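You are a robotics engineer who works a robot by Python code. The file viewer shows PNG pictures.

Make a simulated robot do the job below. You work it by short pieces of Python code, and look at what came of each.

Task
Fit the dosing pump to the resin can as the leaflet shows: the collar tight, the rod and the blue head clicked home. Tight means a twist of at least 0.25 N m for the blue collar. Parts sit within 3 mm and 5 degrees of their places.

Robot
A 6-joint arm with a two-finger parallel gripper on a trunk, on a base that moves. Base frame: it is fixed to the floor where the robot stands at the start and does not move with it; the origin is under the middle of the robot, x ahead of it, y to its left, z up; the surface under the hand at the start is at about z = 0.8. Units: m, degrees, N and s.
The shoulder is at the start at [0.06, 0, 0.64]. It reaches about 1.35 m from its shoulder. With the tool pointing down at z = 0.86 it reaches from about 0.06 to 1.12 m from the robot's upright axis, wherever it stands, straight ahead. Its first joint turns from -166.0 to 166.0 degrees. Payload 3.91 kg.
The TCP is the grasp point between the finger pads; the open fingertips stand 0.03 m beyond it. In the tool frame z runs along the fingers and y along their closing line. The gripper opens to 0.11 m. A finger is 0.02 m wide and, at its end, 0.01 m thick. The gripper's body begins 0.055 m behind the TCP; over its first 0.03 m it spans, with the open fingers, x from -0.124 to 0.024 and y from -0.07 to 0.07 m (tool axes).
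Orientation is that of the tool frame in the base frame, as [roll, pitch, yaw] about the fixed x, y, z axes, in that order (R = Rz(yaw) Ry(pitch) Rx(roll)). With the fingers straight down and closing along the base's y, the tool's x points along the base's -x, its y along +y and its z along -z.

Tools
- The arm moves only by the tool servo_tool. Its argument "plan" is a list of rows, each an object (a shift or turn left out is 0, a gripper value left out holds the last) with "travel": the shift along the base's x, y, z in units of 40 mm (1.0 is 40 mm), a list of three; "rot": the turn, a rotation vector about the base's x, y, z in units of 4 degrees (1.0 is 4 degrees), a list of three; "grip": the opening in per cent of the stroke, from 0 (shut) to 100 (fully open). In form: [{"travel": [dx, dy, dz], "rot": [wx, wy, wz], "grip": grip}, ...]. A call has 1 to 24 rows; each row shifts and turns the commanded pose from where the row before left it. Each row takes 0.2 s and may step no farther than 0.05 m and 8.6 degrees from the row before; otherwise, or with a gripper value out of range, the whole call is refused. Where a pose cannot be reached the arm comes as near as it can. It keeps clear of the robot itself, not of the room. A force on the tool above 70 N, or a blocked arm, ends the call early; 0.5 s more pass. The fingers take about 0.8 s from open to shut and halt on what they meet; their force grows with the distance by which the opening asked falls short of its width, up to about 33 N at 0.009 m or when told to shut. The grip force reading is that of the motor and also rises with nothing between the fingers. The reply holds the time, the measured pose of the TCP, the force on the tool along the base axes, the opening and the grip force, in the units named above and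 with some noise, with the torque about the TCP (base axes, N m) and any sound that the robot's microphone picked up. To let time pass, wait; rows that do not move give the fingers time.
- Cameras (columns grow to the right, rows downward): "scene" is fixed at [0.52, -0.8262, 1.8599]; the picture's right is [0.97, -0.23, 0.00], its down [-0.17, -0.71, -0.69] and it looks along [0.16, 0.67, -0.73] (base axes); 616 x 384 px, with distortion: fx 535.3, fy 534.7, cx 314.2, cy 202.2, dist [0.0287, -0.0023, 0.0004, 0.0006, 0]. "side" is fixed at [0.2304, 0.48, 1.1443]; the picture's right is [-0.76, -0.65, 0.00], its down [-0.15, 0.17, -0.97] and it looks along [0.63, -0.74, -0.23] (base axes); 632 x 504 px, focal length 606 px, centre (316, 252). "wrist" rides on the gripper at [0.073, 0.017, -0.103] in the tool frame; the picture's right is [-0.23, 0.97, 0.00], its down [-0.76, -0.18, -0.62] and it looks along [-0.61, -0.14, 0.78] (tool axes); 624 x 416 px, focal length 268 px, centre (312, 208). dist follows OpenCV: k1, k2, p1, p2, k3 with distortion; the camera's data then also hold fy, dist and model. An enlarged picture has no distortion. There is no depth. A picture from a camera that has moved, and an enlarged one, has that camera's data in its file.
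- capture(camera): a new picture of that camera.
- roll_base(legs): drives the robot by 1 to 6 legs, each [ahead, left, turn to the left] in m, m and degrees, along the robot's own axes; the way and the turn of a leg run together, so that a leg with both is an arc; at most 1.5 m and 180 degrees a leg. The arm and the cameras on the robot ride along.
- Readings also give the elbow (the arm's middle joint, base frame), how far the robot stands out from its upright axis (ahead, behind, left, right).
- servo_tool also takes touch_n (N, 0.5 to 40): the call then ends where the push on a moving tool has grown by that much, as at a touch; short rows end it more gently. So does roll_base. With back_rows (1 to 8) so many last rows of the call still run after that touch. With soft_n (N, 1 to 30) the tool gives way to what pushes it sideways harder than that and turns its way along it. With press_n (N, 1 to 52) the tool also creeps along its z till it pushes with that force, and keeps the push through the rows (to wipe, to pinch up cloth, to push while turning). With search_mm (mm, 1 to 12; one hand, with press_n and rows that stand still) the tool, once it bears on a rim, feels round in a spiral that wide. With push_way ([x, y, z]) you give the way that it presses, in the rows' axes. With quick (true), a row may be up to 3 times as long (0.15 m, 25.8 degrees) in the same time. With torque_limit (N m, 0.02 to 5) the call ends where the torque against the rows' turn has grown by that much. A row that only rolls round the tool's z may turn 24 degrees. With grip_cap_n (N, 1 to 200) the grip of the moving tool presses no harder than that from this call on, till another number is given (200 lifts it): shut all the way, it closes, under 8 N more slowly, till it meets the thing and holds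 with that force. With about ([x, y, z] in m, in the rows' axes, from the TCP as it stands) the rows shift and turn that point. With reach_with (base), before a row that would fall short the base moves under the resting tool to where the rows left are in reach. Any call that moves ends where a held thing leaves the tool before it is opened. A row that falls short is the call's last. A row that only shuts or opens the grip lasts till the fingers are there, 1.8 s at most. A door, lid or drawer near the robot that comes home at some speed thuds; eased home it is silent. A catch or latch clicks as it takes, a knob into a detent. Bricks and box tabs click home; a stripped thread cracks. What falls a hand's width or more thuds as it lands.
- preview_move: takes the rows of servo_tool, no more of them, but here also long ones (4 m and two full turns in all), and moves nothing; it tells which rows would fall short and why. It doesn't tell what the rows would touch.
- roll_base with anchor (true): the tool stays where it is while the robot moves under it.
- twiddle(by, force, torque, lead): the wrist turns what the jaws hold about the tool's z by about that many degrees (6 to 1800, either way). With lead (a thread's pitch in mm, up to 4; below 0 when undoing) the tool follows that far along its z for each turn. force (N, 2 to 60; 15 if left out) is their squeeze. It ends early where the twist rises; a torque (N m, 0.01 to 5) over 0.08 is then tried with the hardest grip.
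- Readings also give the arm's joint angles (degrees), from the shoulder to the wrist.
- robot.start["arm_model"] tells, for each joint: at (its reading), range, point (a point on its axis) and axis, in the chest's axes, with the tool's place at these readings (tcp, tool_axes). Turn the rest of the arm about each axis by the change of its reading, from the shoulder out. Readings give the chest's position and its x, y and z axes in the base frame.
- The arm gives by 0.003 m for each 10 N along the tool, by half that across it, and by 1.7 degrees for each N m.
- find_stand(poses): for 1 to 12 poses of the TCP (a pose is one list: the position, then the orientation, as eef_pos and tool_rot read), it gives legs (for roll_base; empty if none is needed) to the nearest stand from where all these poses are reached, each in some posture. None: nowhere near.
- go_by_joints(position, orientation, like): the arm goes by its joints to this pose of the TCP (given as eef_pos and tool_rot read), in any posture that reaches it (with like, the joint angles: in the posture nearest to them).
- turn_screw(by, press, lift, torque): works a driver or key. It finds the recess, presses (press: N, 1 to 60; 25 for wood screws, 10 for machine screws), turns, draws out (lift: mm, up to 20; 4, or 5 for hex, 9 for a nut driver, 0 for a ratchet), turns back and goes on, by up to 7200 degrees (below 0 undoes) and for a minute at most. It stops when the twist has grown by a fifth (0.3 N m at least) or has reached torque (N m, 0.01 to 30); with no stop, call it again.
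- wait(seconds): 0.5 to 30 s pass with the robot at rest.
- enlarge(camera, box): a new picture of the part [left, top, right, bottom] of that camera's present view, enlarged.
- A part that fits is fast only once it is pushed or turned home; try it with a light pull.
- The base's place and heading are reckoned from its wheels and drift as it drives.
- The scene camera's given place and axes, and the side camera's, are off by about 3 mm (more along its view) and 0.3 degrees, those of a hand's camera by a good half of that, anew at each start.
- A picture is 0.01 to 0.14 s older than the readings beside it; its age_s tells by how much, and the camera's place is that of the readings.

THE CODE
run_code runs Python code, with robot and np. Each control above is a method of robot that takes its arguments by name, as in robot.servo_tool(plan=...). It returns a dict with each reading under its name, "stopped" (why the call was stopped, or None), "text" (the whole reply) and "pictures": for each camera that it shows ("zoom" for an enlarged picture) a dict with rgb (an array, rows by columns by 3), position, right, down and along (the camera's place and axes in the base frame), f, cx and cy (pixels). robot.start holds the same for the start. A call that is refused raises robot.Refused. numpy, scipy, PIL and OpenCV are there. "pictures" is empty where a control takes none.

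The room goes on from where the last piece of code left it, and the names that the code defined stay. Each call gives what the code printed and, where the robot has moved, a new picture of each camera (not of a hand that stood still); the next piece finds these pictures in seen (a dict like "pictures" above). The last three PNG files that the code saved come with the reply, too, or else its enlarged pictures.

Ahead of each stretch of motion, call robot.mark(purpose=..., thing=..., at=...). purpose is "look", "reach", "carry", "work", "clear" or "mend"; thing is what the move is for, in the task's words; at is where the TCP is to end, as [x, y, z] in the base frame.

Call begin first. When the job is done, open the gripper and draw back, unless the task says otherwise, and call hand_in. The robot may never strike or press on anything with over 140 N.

Request:
begin()

```text
The code runs in /workdir/runs/start0.
t: 0.0
eef_pos: [0.5967, 0.053, 1.1167]
tool_rot: [-179.9, -0.1, -180.0]
wrist_force: [-1.5, 0.9, 0.0]
wrist_torque: [0.0, 0.03, 0.02]
opening: 0.11
finger_force: 0.1
joint angles: [-5.8, -5.0, 0.0, 90.5, 0.0, 94.4, 5.8]
elbow: [0.0525, -0.0001, 1.2326]
robot x, y, heading: [-0.001, -0.0, 0.1]
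stands out: [0.724, 0.305, 0.305, 0.305]
chest position: [0.062, 0.0, 0.64]
chest axes: [[1.0, 0.0, -0.0026], [0.0, 1.0, -0.0002], [0.0026, 0.0002, 1.0]]
at 0 s; pictures: scene, wrist, side
```

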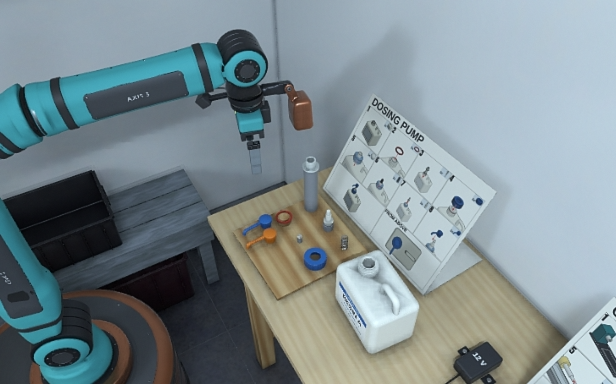

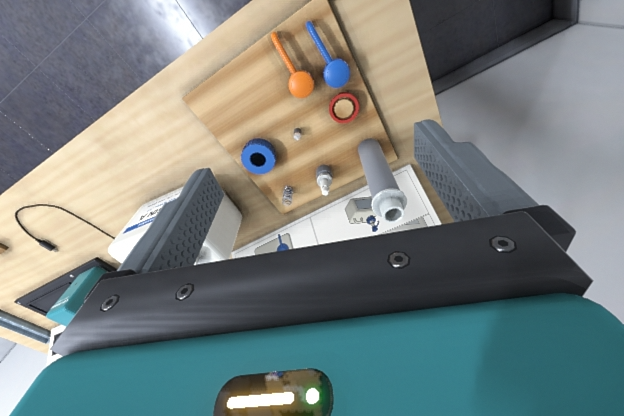

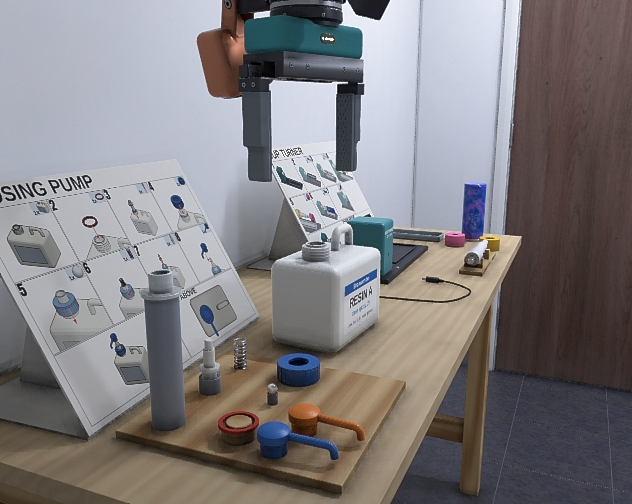

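```python
import numpy as np, cv2
from PIL import Image
print({k:v for k,v in robot.start.items() if k not in('pictures',)})
def save(p,name):
    Image.fromarray(p['rgb']).save(name)
r=robot.enlarge(camera='scene',box=[320,85,500,300]); z1=r['pictures']['zoom']; save(z1,'a.png'); print(z1['rgb'].shape)
r=robot.enlarge(camera='side',box=[0,150,270,440]); z2=r['pictures']['zoom']; save(z2,'b.png')
print({k:v for k,v in z2.items() if k!='rgb'})
```

```text
{'stopped': None, 'text': 't: 0.0\neef_pos: [0.5967, 0.053, 1.1167]\ntool_rot: [-179.9, -0.1, -180.0]\nwrist_force: [-1.5, 0.9, 0.0]\nwrist_torque: [0.0, 0.03, 0.02]\nopening: 0.11\nfinger_force: 0.1\njoint angles: [-5.8, -5.0, 0.0, 90.5, 0.0, 94.4, 5.8]\nelbow: [0.0525, -0.0001, 1.2326]\nrobot x, y, heading: [-0.001, -0.0, 0.1]\nstands out: [0.724, 0.305, 0.305, 0.305]\nchest position: [0.062, 0.0, 0.64]\nchest axes: [[1.0, 0.0, -0.0026], [0.0, 1.0, -0.0002], [0.0026, 0.0002, 1.0]]', 't': 0.0, 'eef_pos': [0.5967, 0.053, 1.1167], 'tool_rot': [-179.9, -0.1, -180.0], 'wrist_force': [-1.5, 0.9, 0.0], 'wrist_torque': [0.0, 0.03, 0.02], 'opening': 0.11, 'finger_force': 0.1, 'joint angles': [-5.8, -5.0, 0.0, 90.5, 0.0, 94.4, 5.8], 'elbow': [0.0525, -0.0001, 1.2326], 'robot x, y, heading': [-0.001, -0.0, 0.1], 'stands out': [0.724, 0.305, 0.305, 0.305], 'chest position': [0.062, 0.0, 0.64], 'chest axes': [[1.0, 0.0, -0.0026], [0.0, 1.0, -0.0002], [0.0026, 0.0002, 1.0]], 'arm_model': {'at': [-5.78, -5.0, 0.0, 90.47, -0.01, 94.45, 5.75], 'range': [[-164.0, 164.0], [-84.0, 118.0], [0.0, 0.0], [2.0, 147.0], [-164.0, 164.0], [-115.0, 115.0], [-172.0, 172.0]], 'point': [[-0.0013, -0.0001, -0.1493], [-0.0016, -0.0001, 0.0007], [-0.0175, -0.0017, 0.1778], [-0.0087, -0.0008, 0.5952], [0.1612, 0.0164, 0.6556], [0.5301, 0.0538, 0.6859],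 [0.5304, 0.0538, 0.6159]], 'axis': [[0.0026, 0.0002, -1.0], [-0.1007, 0.9949, -0.0001], [0.0, 0.0, 0.0], [-0.1007, 0.9949, -0.0001], [0.9916, 0.1004, 0.0815], [-0.1007, 0.9949, -0.0004], [0.004, 0.0, -1.0]], 'slides': [False, False, False, False, False, False, False], 'tcp': [0.531, 0.0538, 0.4809], 'tool_axes': [[-1.0, -0.0005, -0.004], [-0.0005, 1.0, 0.0], [0.004, 0.0, -1.0]]}}
(385, 616, 3)
{'position': array([0.2304, 0.48  , 1.1443]), 'right': array([-0.7638, -0.6455,  0.    ]), 'down': array([-0.1464,  0.1733, -0.9739]), 'along': array([ 0.6287, -0.7438, -0.2269]), 'f': 1052.3, 'cx': 549.2, 'cy': 177.3, 'age_s': 0.062}
at 0 s; pictures: a.png, b.png
```

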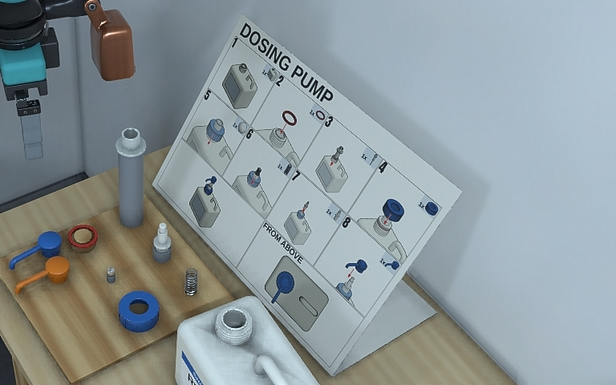

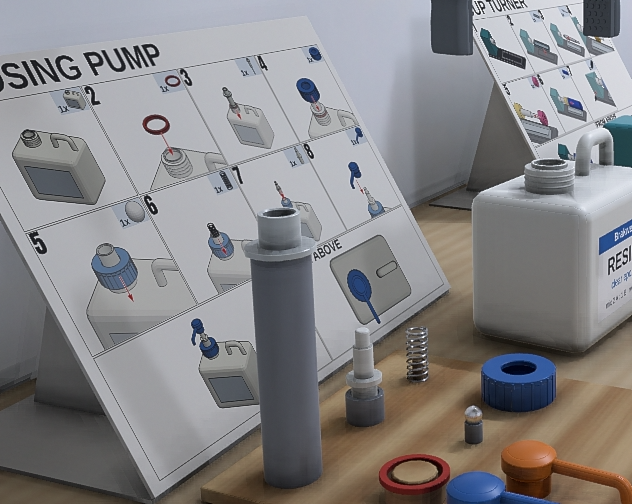

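```python
def zoom(cam,box,name=None,scale=1):
    r=robot.enlarge(camera=cam,box=box); p=r['pictures']['zoom']
    if name:
        im=Image.fromarray(p['rgb'])
        if scale!=1: im=im.resize((int(im.width*scale),int(im.height*scale)),Image.LANCZOS)
        im.save(name)
    return p
zoom('side',[0,180,110,280],'a.png',1.5)
zoom('side',[90,165,200,265],'b.png',1.5)
zoom('side',[10,255,130,360],'c.png',1.5)
```

```text
at 0 s; pictures: a.png, b.png, c.png
```

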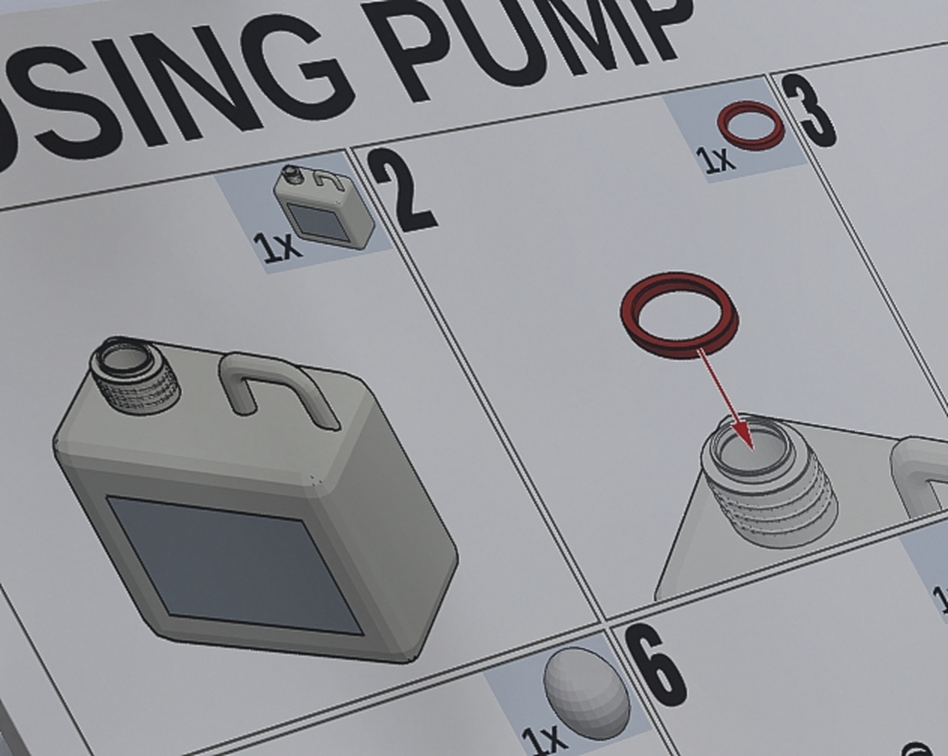

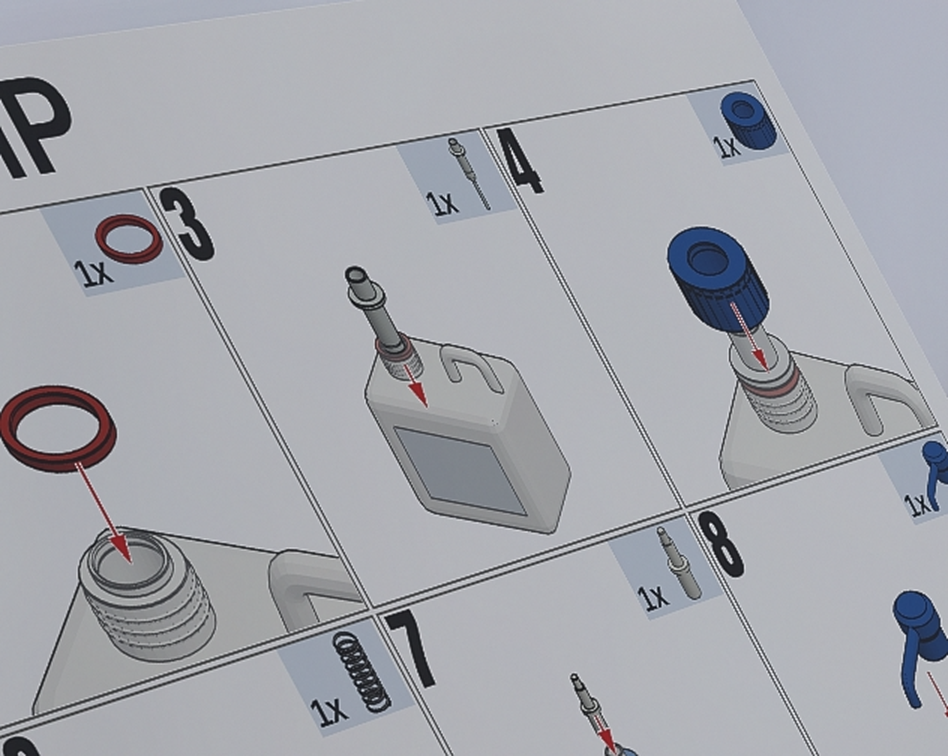

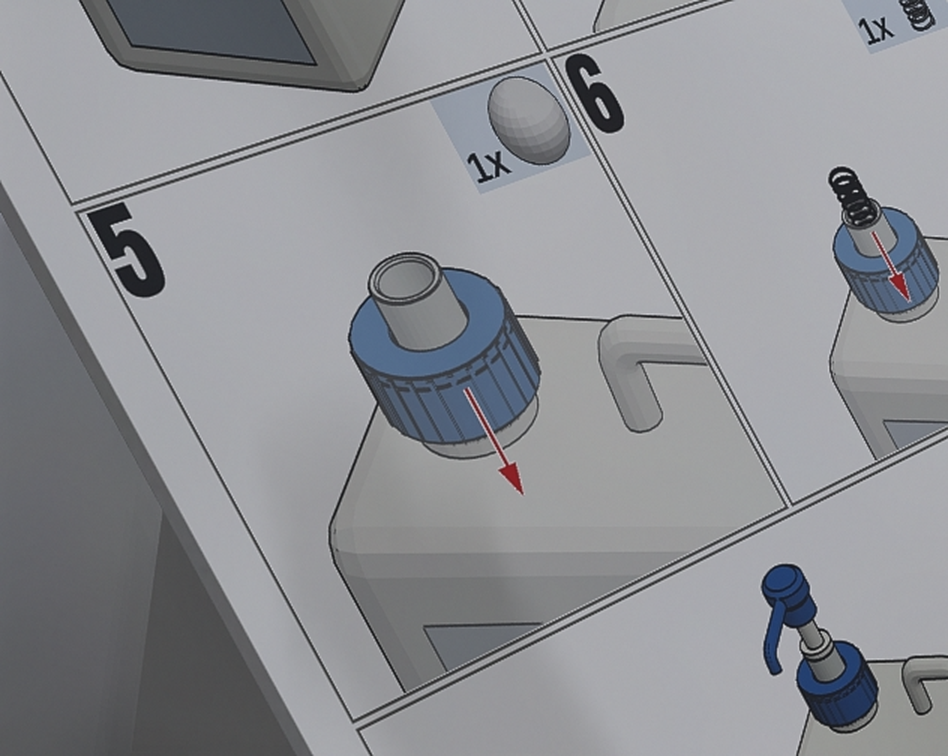

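```python
zoom('scene',[340,105,440,190],'a.png',1.7)
zoom('scene',[395,160,495,245],'b.png',1.7)
zoom('scene',[330,180,440,280],'c.png',1.7)
```

```text
at 0 s; pictures: a.png, b.png, c.png
```

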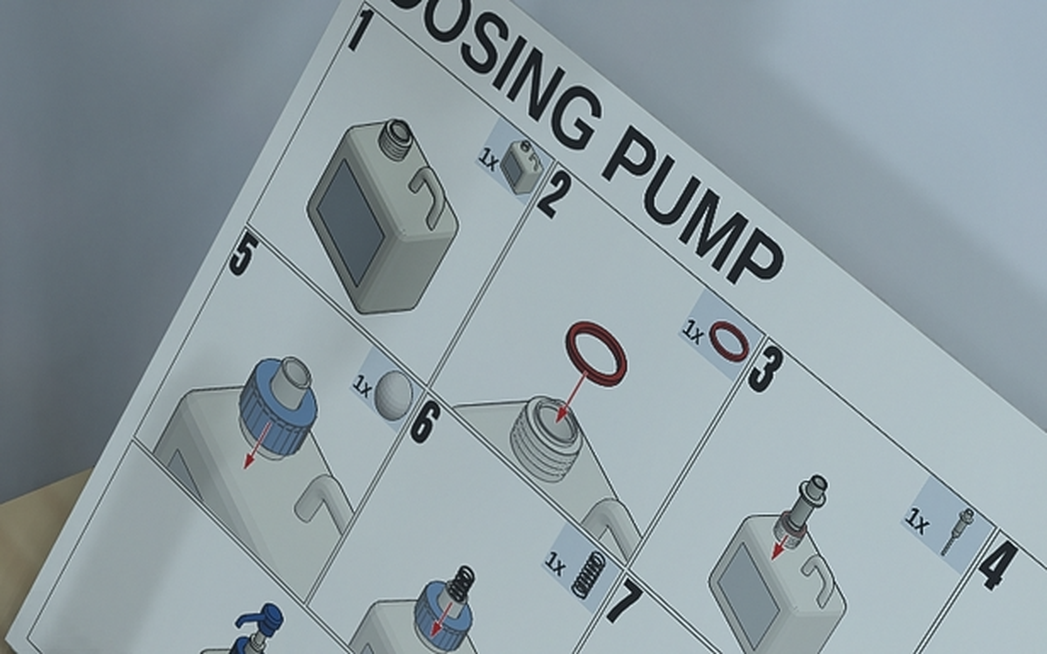

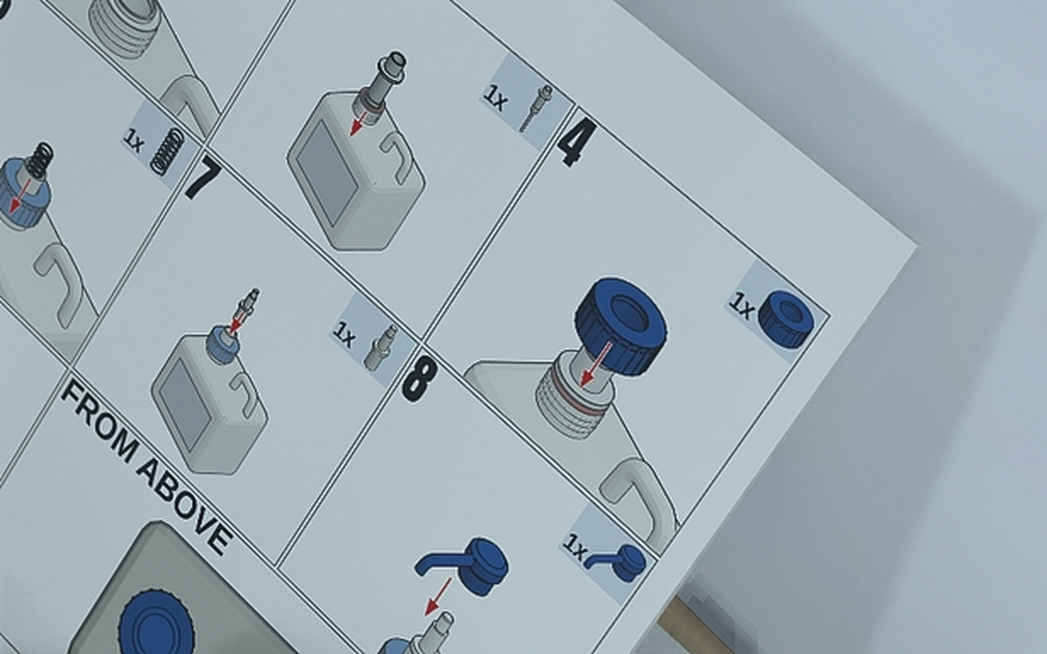

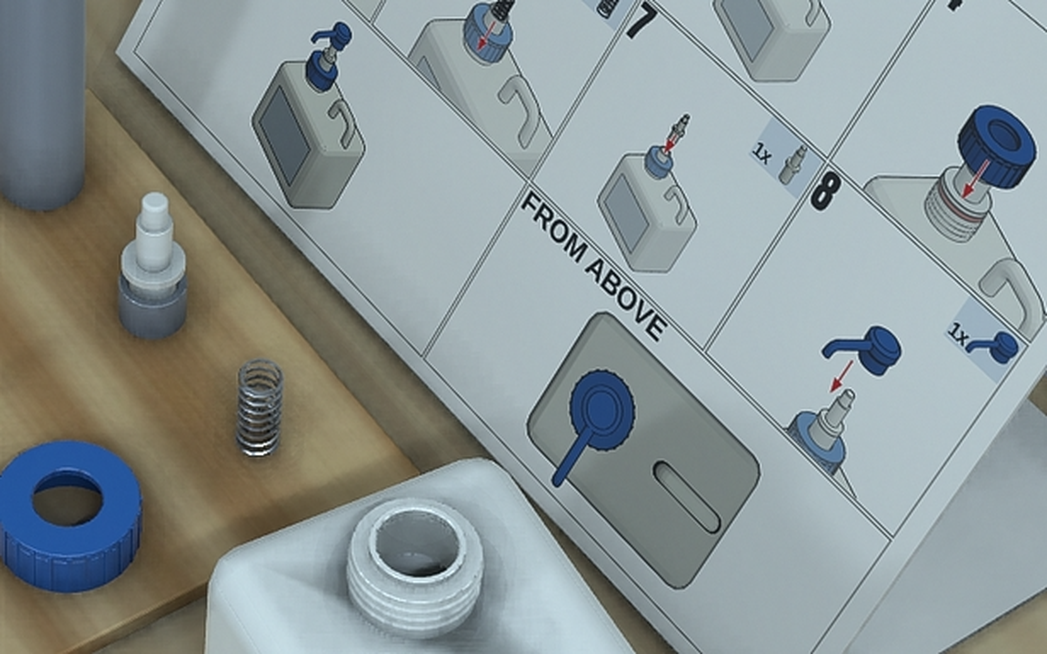

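```python
Z={}
Z['s1']=zoom('side',[200,370,380,500],'a.png',1.7)
Z['s2']=zoom('side',[130,255,270,440],'b.png',1.7)
Z['s3']=zoom('side',[260,210,400,360],'c.png',1.7)
```

```text
at 0 s; pictures: a.png, b.png, c.png
```

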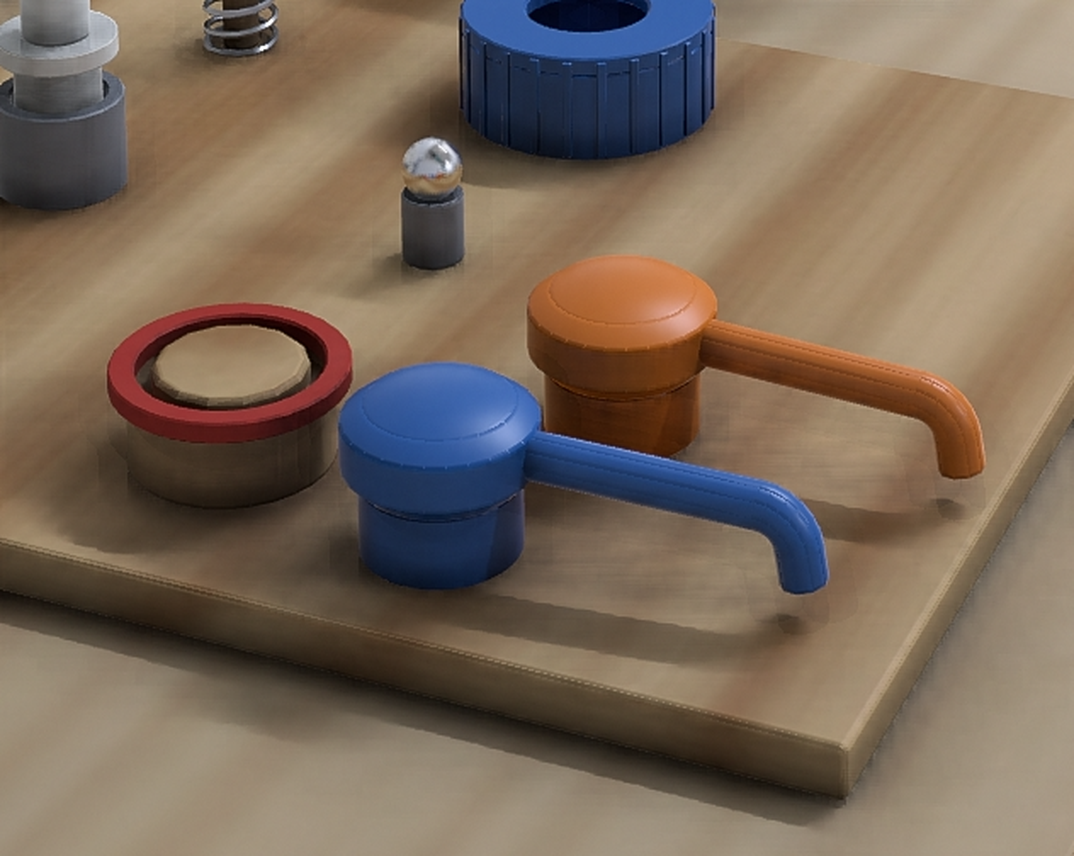

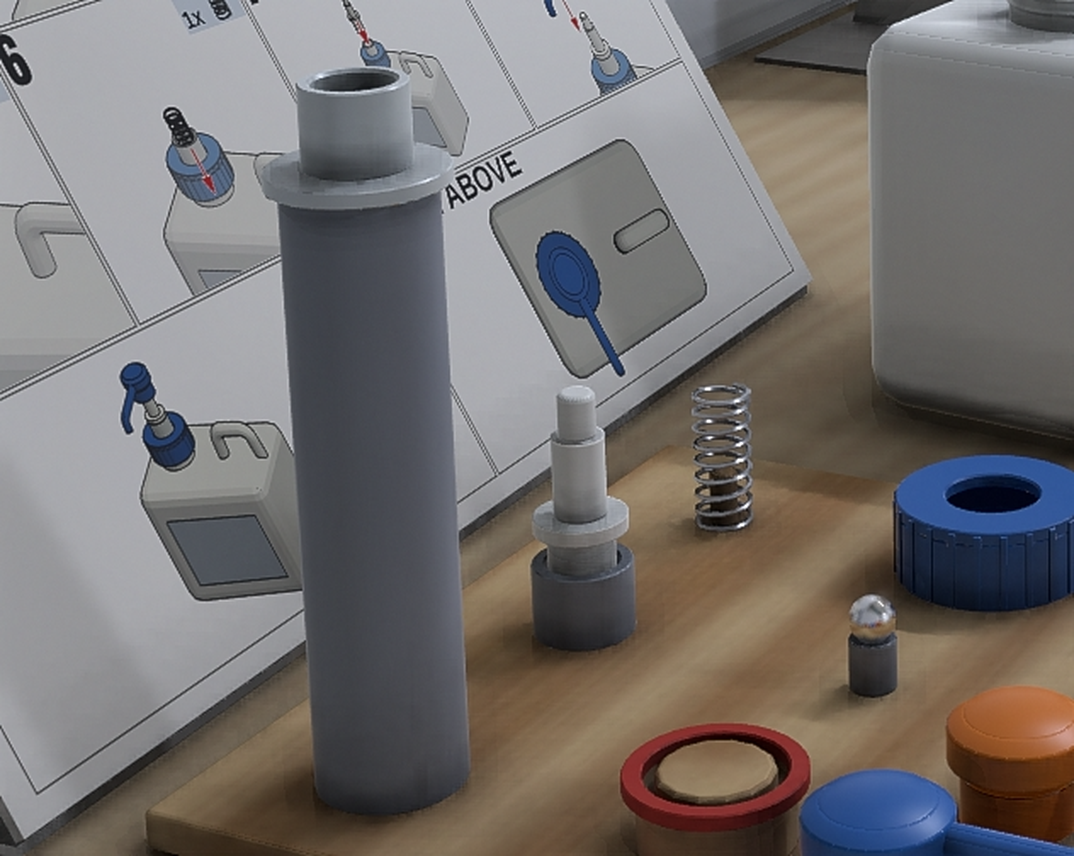

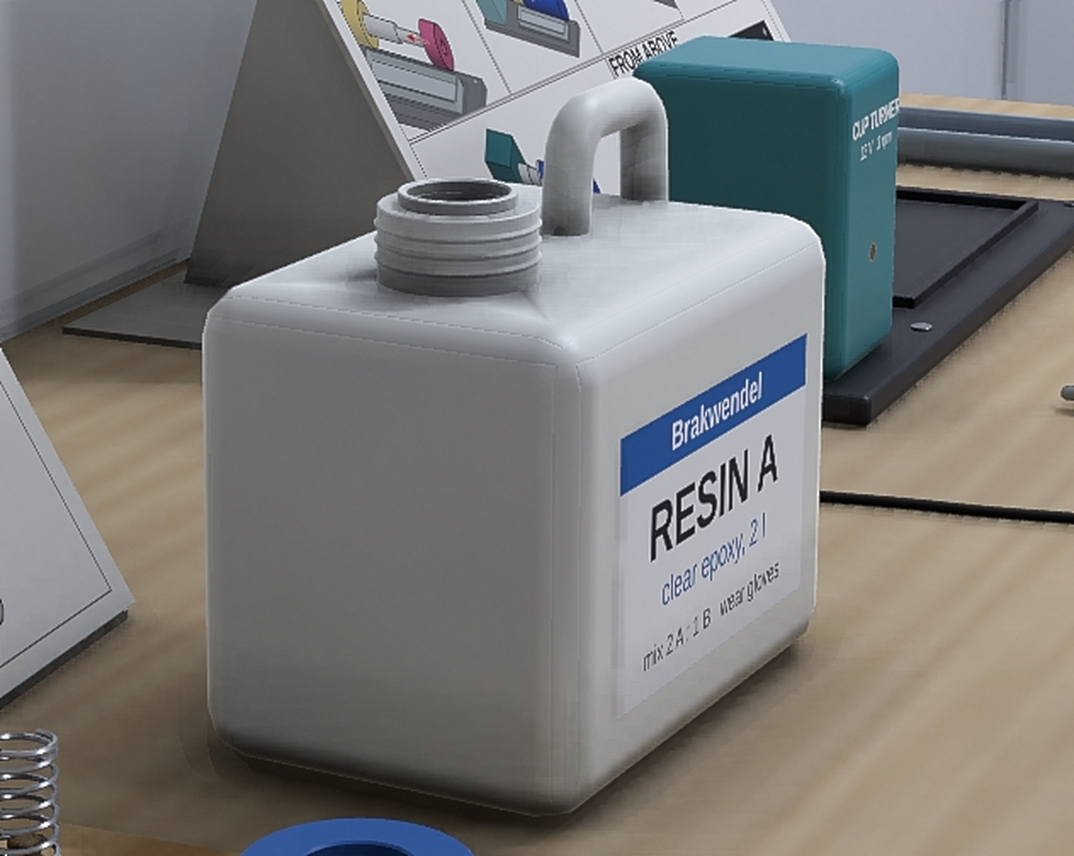

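```python
Z['c1']=zoom('scene',[235,195,335,260],'a.png',1.7)
Z['c2']=zoom('scene',[280,145,380,280],'b.png',1.7)
Z['c3']=zoom('scene',[320,240,440,360],'c.png',1.7)
```

```text
at 0 s; pictures: a.png, b.png, c.png
```

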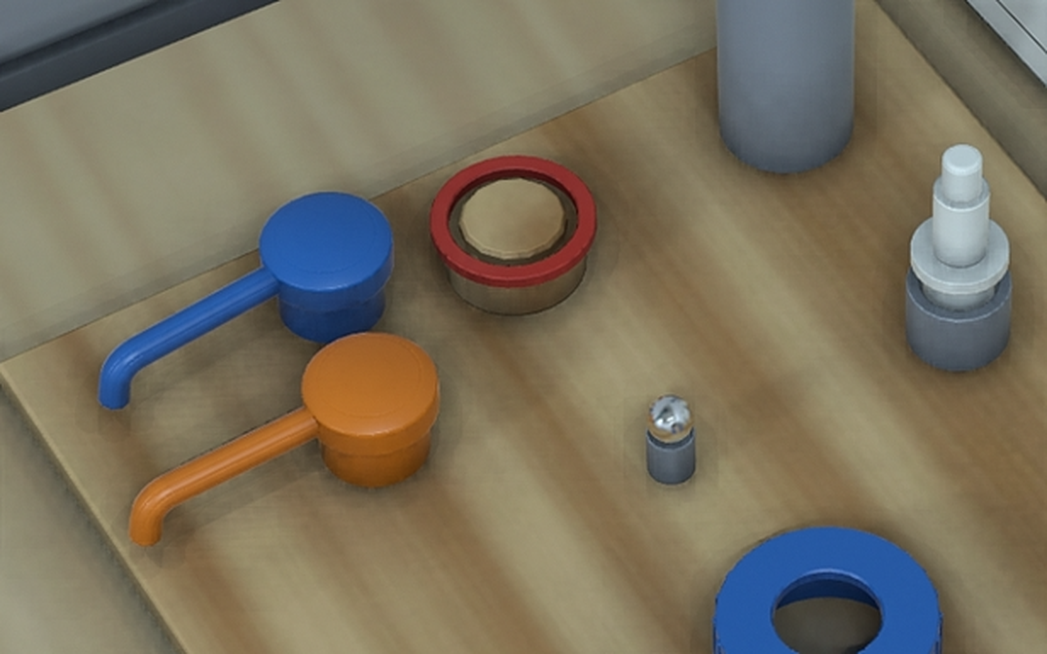

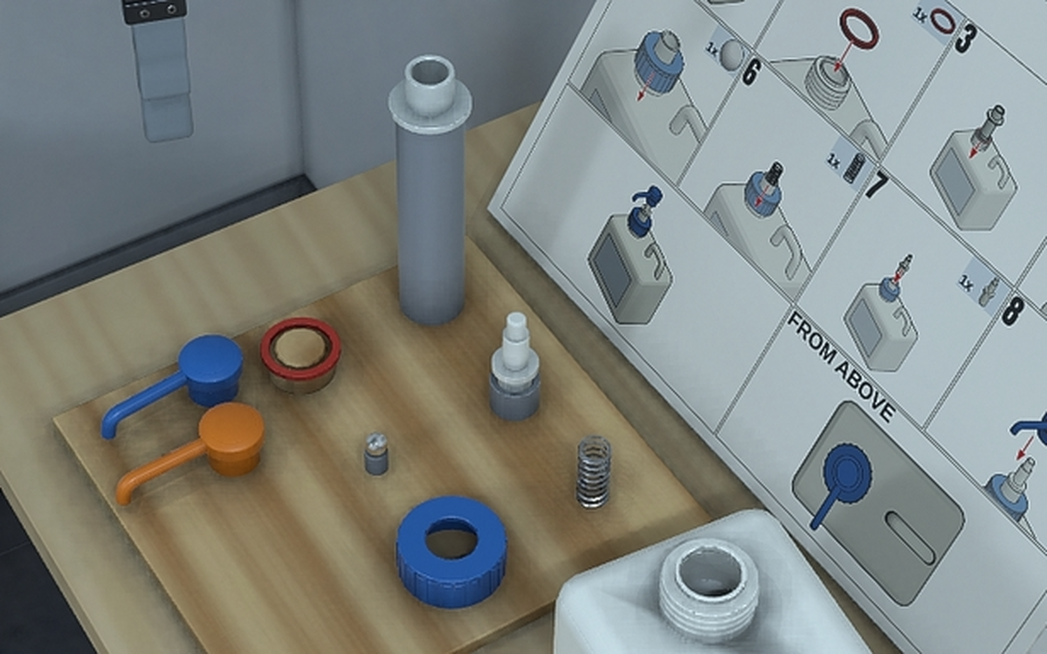

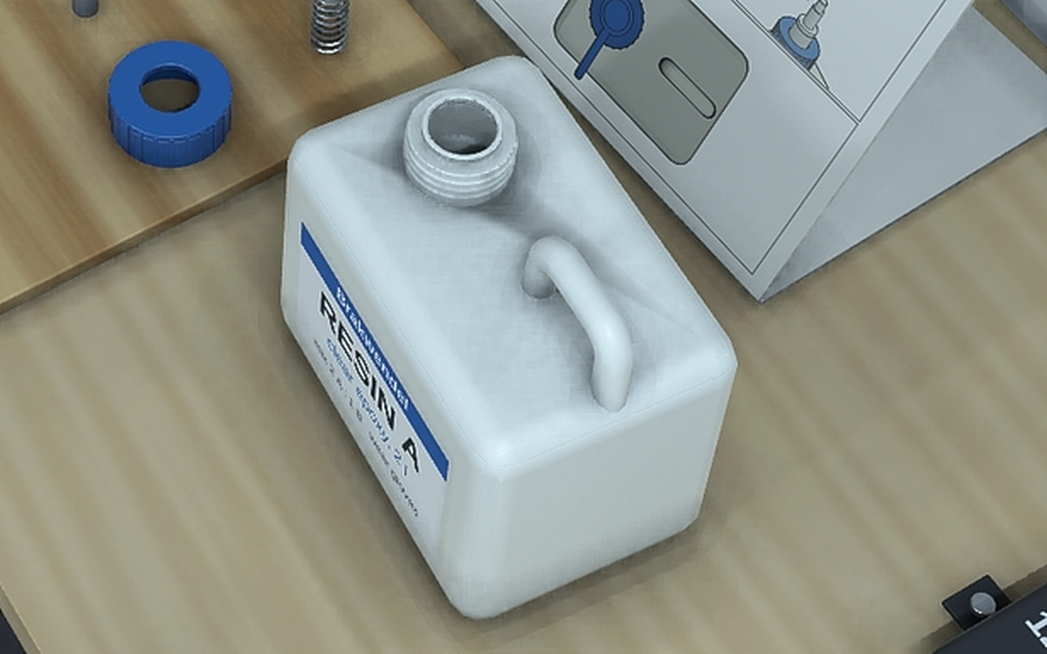

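```python
from scipy.spatial.transform import Rotation as Rot
from scipy.optimize import least_squares
def ray(p,u,v,s=1):
    u=(u+0.5)/s-0.5; v=(v+0.5)/s-0.5
    d=np.array(p['along'])+np.array(p['right'])*(u-p['cx'])/p['f']+np.array(p['down'])*(v-p['cy'])/p['f']
    return np.array(p['position']),d/np.linalg.norm(d)
def tri(*rays):
    A=np.zeros((3,3));b=np.zeros(3)
    for o,d in rays:
        M=np.eye(3)-np.outer(d,d);A+=M;b+=M@o
    x=np.linalg.solve(A,b)
    return x,[float(np.linalg.norm(np.cross(x-o,d))) for o,d in rays]
def proj(p,X):
    X=np.atleast_2d(X)-np.array(p['position'])
    z=X@np.array(p['along'])
    return np.c_[p['cx']+p['f']*(X@np.array(p['right']))/z,p['cy']+p['f']*(X@np.array(p['down']))/z]
def onz(r,z):
    o,d=r; return o+d*(z-o[2])/d[2]
np.set_printoptions(precision=4,suppress=True,linewidth=160)
s=1.7
pts={'gasket':(('s1',230,362),('c1',514,214)),
'ball':(('s1',432,167),('c1',670,417)),
'bluehead':(('s1',440,402),('c1',326,238)),
'orange':(('s1',623,290),('c1',371,380)),
'rodtop':(('s2',575,392),('c1',962,157)),
'bodytop':(('s2',353,81),('c2',429,70)),
'springtop':(('s2',721,392),('c2',594,447)),
'collar':(('s2',993,493),('c2',452,537)),
'neck':(('s3',458,191),('c3',462,123)),
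'boardcorner':(('s1',848,745),('c2',54,418)),
'bluetip':(('s1',803,585),('c1',114,400)),
}
P0={}
for k,v in pts.items():
    x,e=tri(*[ray(Z[c],u,w,s) for c,u,w in v]); P0[k]=x; print(k,x,np.round(e,4))
for c in Z: print(c,Z[c]['f'],Z[c]['cx'],Z[c]['cy'],Z[c]['position'],Z[c]['right'],Z[c]['down'],Z[c]['along'])
w=robot.start['pictures']['wrist']; print({k:v for k,v in w.items() if k!='rgb'})
Z['w1']=zoom('wrist',[225,15,415,230],'a.png',1.7)
```

```text
gasket [0.6606 0.0924 0.8285] [0.0027 0.0027]
ball [0.6853 0.0164 0.8294] [0.003 0.003]
bluehead [0.6122 0.0888 0.8365] [0.0034 0.0034]
orange [0.6149 0.0397 0.8363] [0.0033 0.0033]
rodtop [0.7656 0.0426 0.877 ] [0.0029 0.0029]
bodytop [0.7382 0.1242 0.9818] [0.0021 0.0021]
springtop [ 0.7883 -0.0283  0.8502] [0.0029 0.0029]
collar [ 0.7084 -0.0547  0.8332] [0.0029 0.0029]
neck [ 0.7918 -0.1876  0.9527] [0.0026 0.0026]
boardcorner [0.5264 0.0885 0.8099] [0.0032 0.0032]
bluetip [0.553  0.0657 0.8155] [0.0036 0.0036]
s1 2126.0 407.3 -380.8 [0.2304 0.48   1.1443] [-0.7638 -0.6455  0.    ] [-0.1464  0.1733 -0.9739] [ 0.6287 -0.7438 -0.2269]
s2 1649.6 632.0 -8.2 [0.2304 0.48   1.1443] [-0.7638 -0.6455  0.    ] [-0.1464  0.1733 -0.9739] [ 0.6287 -0.7438 -0.2269]
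s3 2034.5 269.0 141.1 [0.2304 0.48   1.1443] [-0.7638 -0.6455  0.    ] [-0.1464  0.1733 -0.9739] [ 0.6287 -0.7438 -0.2269]
c1 3170.2 480.9 42.4 [ 0.52   -0.8262  1.8599] [ 0.9727 -0.2321  0.    ] [-0.1688 -0.7074 -0.6864] [ 0.1593  0.6676 -0.7273]
c2 1525.6 262.9 163.0 [ 0.52   -0.8262  1.8599] [ 0.9727 -0.2321  0.    ] [-0.1688 -0.7074 -0.6864] [ 0.1593  0.6676 -0.7273]
c3 1720.2 97.0 -121.4 [ 0.52   -0.8262  1.8599] [ 0.9727 -0.2321  0.    ] [-0.1688 -0.7074 -0.6864] [ 0.1593  0.6676 -0.7273]
{'position': array([0.5221, 0.0708, 1.2206]), 'right': array([ 0.2251,  0.9744, -0.0013]), 'down': array([ 0.7632, -0.1755,  0.6219]), 'along': array([ 0.6056, -0.141 , -0.7831]), 'f': 268.3, 'cx': 312.0, 'cy': 208.0, 'age_s': 0.042}
at 0 s; pictures: a.png
```

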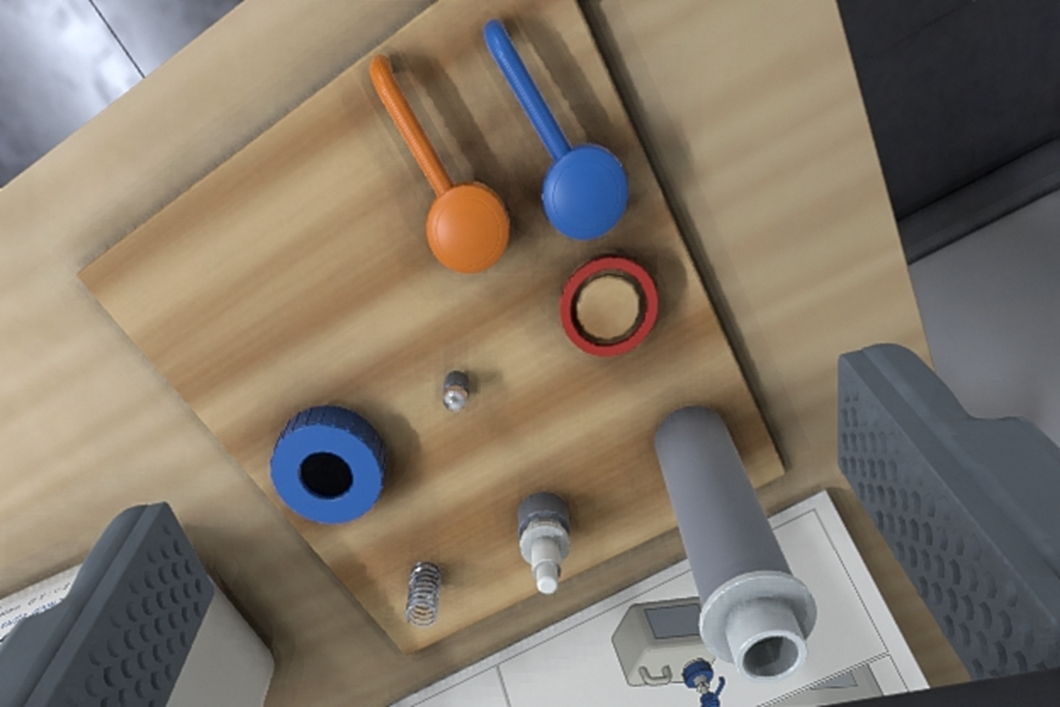

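```python
Z['sf']=zoom('side',[235,70,375,190],'a.png',1.7)
Z['cf']=zoom('scene',[195,70,325,180],'b.png',1.7)
Z['wf']=zoom('wrist',[100,100,560,300],'c.png',2)
```

```text
at 0 s; pictures: a.png, b.png, c.png
```

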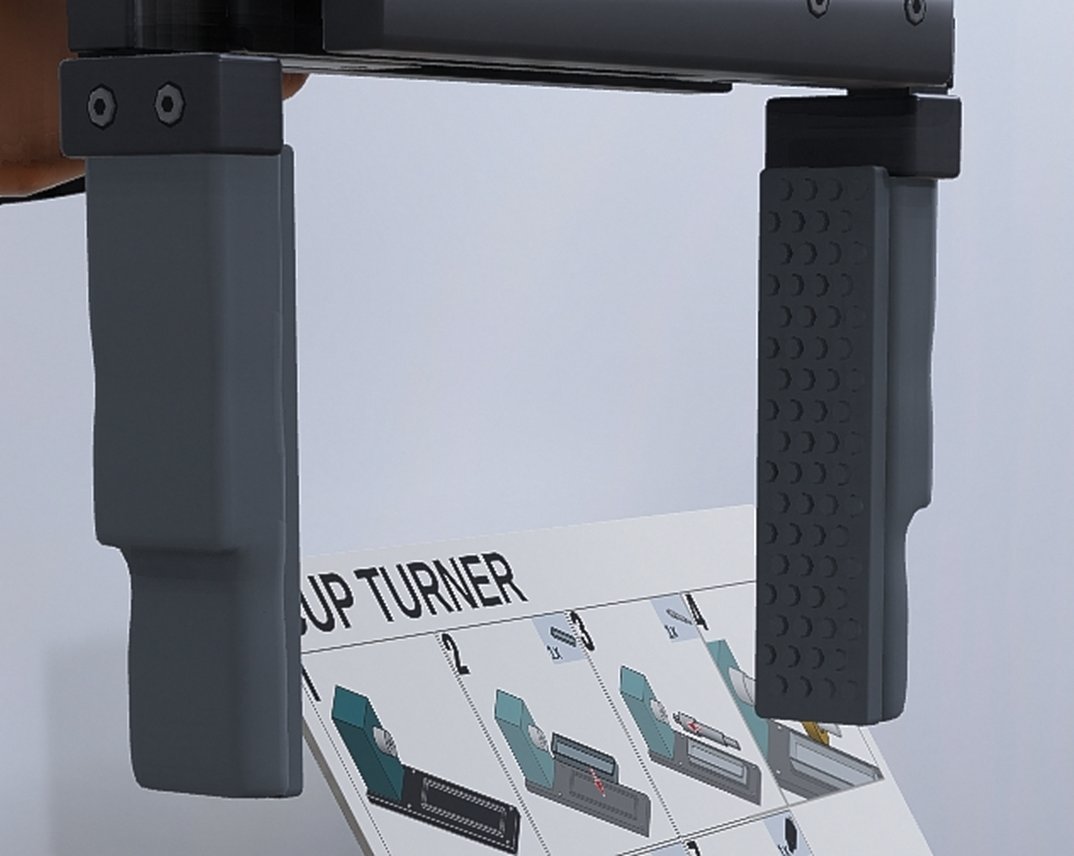

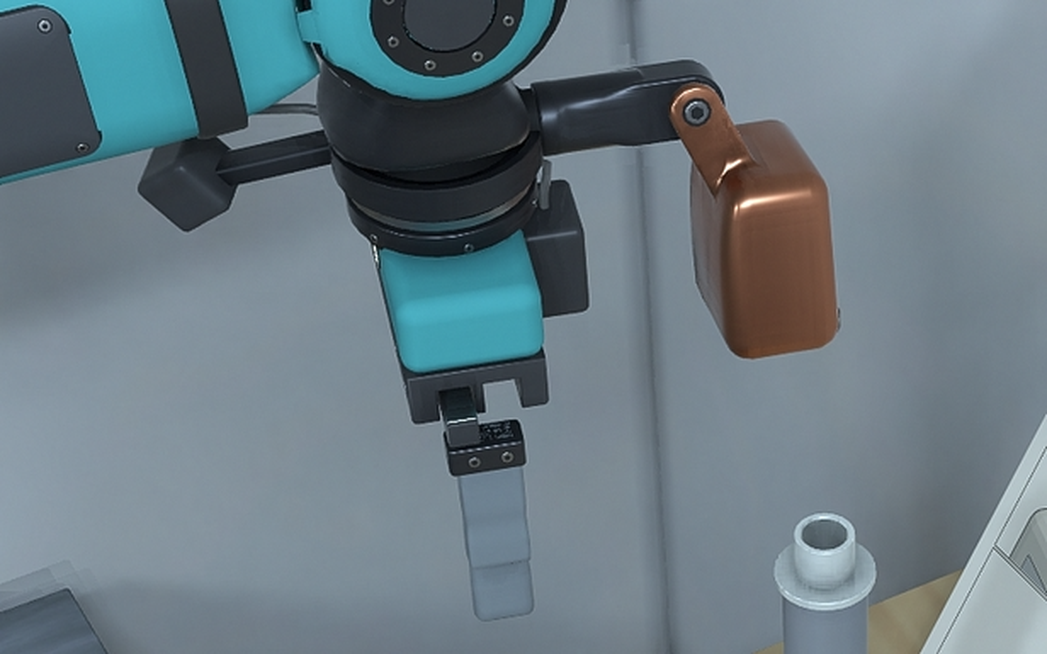

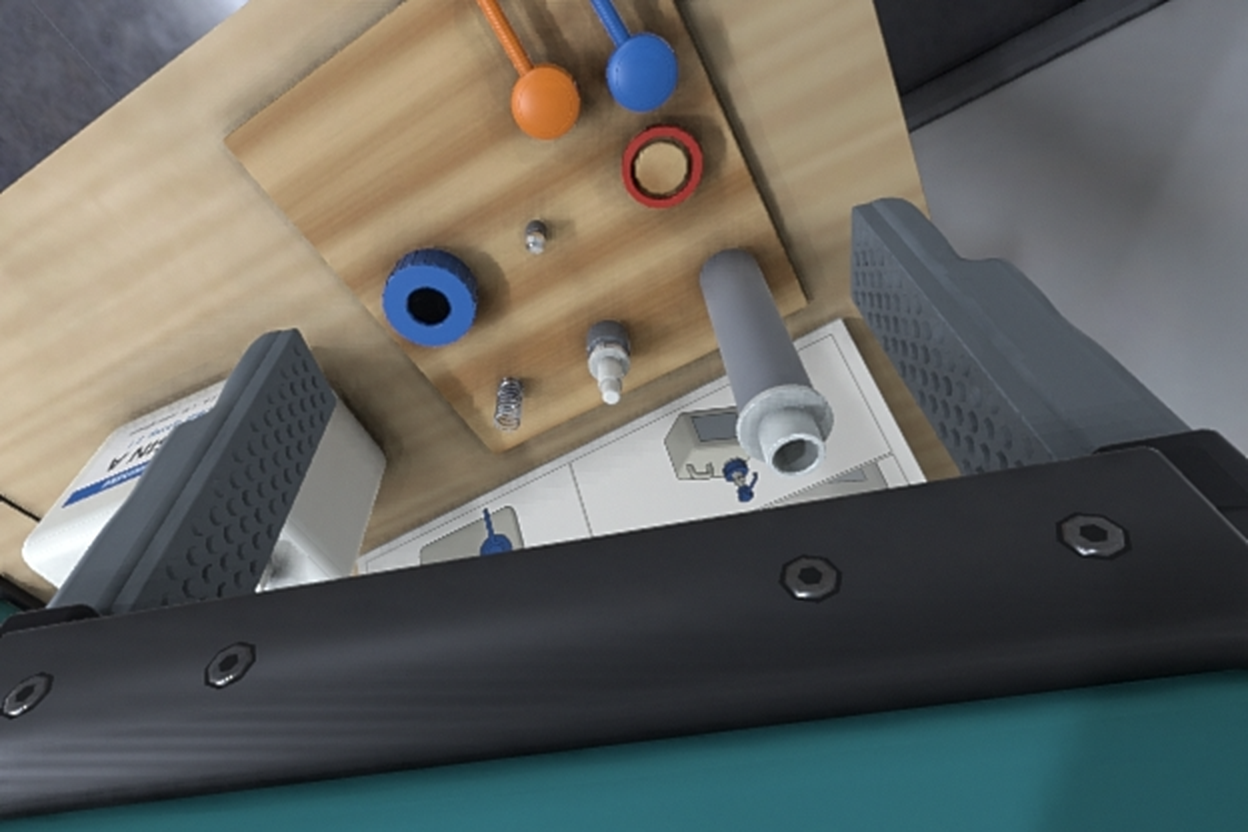

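```python
from PIL import ImageDraw
def Rof(rpy): return Rot.from_euler('xyz',rpy,degrees=True).as_matrix()
def draw(p,polys,name=None,s=1.7,marks=(),grid=0):
    im=Image.fromarray(p['rgb']); im=im.resize((int(round(im.width*s)),int(round(im.height*s))),Image.LANCZOS)
    d=ImageDraw.Draw(im)
    for P in polys:
        col='lime'
        if isinstance(P,tuple): P,col=P
        uv=(proj(p,P)+0.5)*s-0.5
        if len(uv)==1:
            u,v=uv[0]; d.line([u-6,v,u+6,v],fill=col); d.line([u,v-6,u,v+6],fill=col)
        else: d.line([tuple(x) for x in uv],fill=col,width=1)
    if name: im.save(name)
    return im
def pads(pos,R,op):
    out=[]
    for sg in(-1,1):
        q=np.array([[-.01,sg*op/2,-.03],[-.01,sg*op/2,.03],[.01,sg*op/2,.03],[.01,sg*op/2,-.03]])
        out.append(np.array(pos)+q@R.T)
    return out
st=robot.start; T0=np.array(st['eef_pos']); R0=Rof(st['tool_rot'])
pd=pads(T0,R0,0.11)
Z['wfl']=zoom('wrist',[160,145,264,215]); draw(Z['wfl'],pd,'a.png')
Z['wfr']=zoom('wrist',[385,105,489,175]); draw(Z['wfr'],pd,'b.png')
draw(Z['sf'],pd,'c.png')
```

```text
at 0 s; pictures: a.png, b.png, c.png
```

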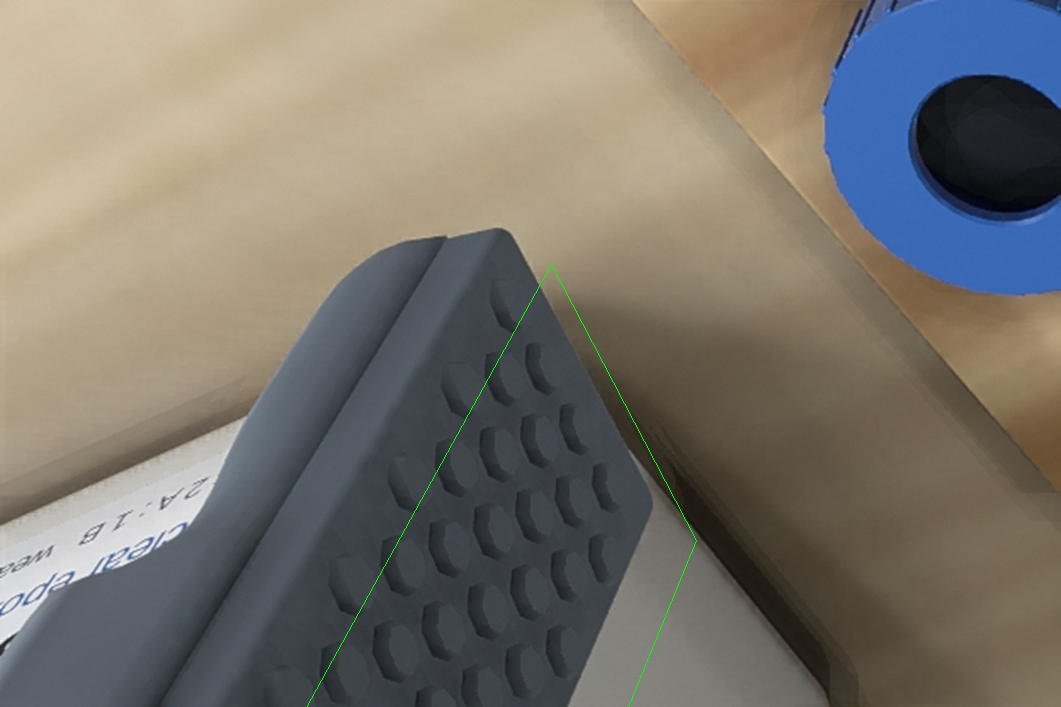

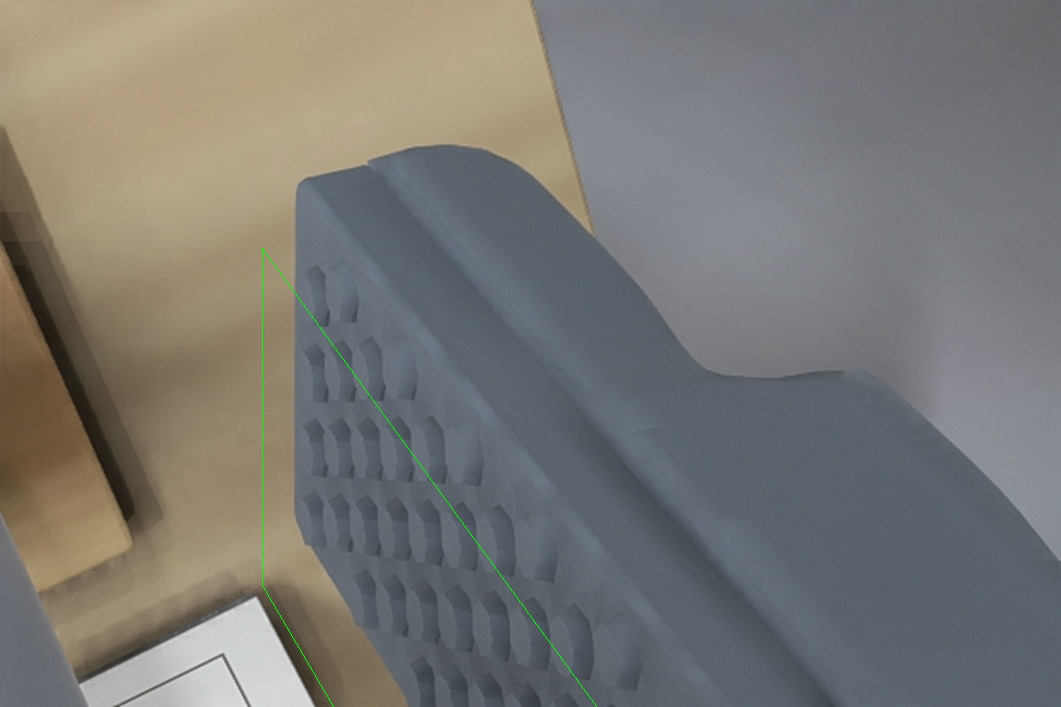

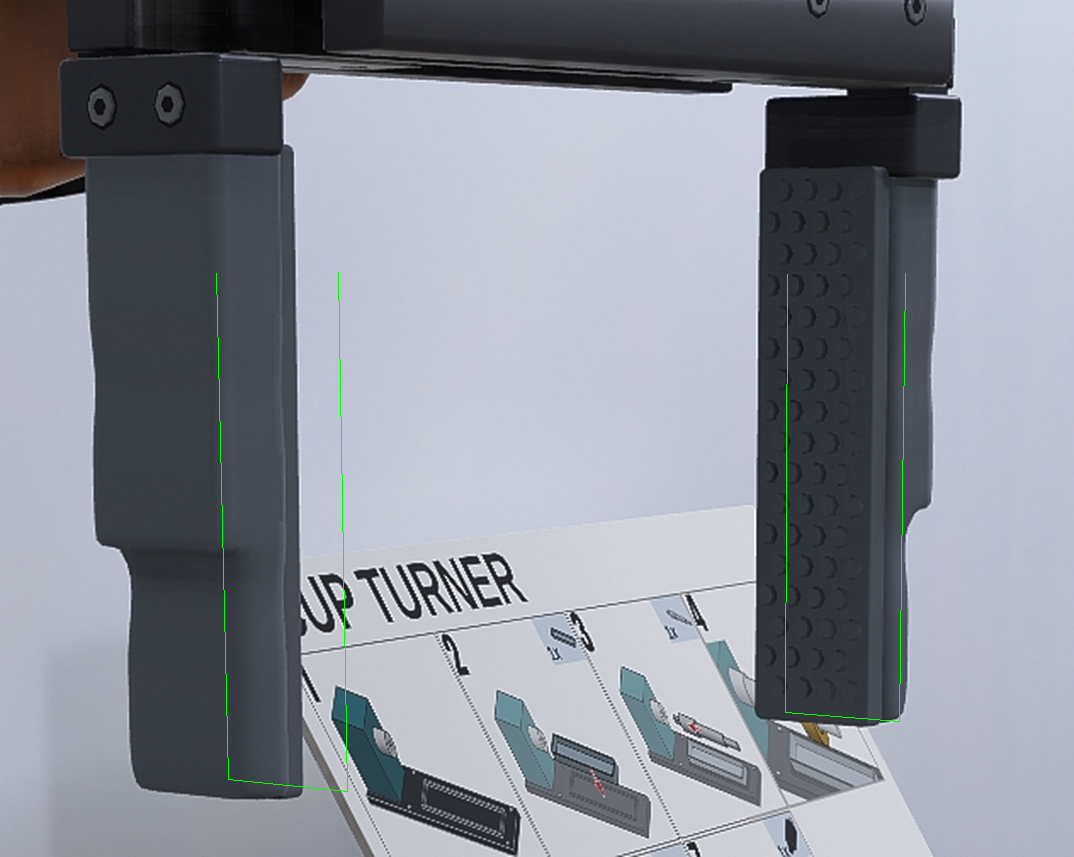

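```python
CAM0={c:dict(st['pictures'][c]) for c in('scene','side','wrist')}
SZ={'scene':(616,384),'side':(632,504),'wrist':(624,416)}
def zoom_at(cam,X,mag=6,base=None):
    p=base if base is not None else (CAM0[cam] if cam!='wrist' else cur_wrist)
    u,v=proj(p,X)[0]; W,H=SZ[cam]; w,h=W/mag,H/mag
    l=min(max(u-w/2,0),W-w); t=min(max(v-h/2,0),H-h)
    q=zoom(cam,[int(l),int(t),int(l)+int(np.ceil(w)),int(t)+int(np.ceil(h))]); q['cam']=cam
    return q
cur_wrist=CAM0['wrist']
IM={}
for k in ['gasket','ball','bodytop','collar','neck','rodtop','bluehead','springtop']:
    for c in('scene','side','wrist'):
        if c=='wrist' and k=='neck': continue
        IM[k,c]=zoom_at(c,P0[k])
def crop(p,X,half=150,s=2,polys=()):
    im=draw(p,polys,s=s); u,v=(proj(p,X)[0]+.5)*s
    return im.crop((int(u-half*s),int(v-half*s),int(u+half*s),int(v+half*s)))
def sheet(ims,name,cols=3):
    w=max(i.width for i in ims);h=max(i.height for i in ims);rows=(len(ims)+cols-1)//cols
    S=Image.new('RGB',(w*cols,h*rows))
    for n,i in enumerate(ims): S.paste(i,((n%cols)*w,(n//cols)*h))
    S.save(name)
sheet([crop(IM[k,c],P0[k],half=125) for k in('gasket','bodytop') for c in('scene','side','wrist')],'a.png')
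sheet([crop(IM[k,c],P0[k],half=160,s=1.6) for k in('collar','neck') for c in('scene','side','wrist') if (k,c) in IM],'b.png')
sheet([crop(IM[k,c],P0[k]-[0,0,.01],half=125) for k in('rodtop','springtop') for c in('scene','side','wrist')],'c.png')
```

```text
at 0 s; pictures: a.png, b.png, c.png
```

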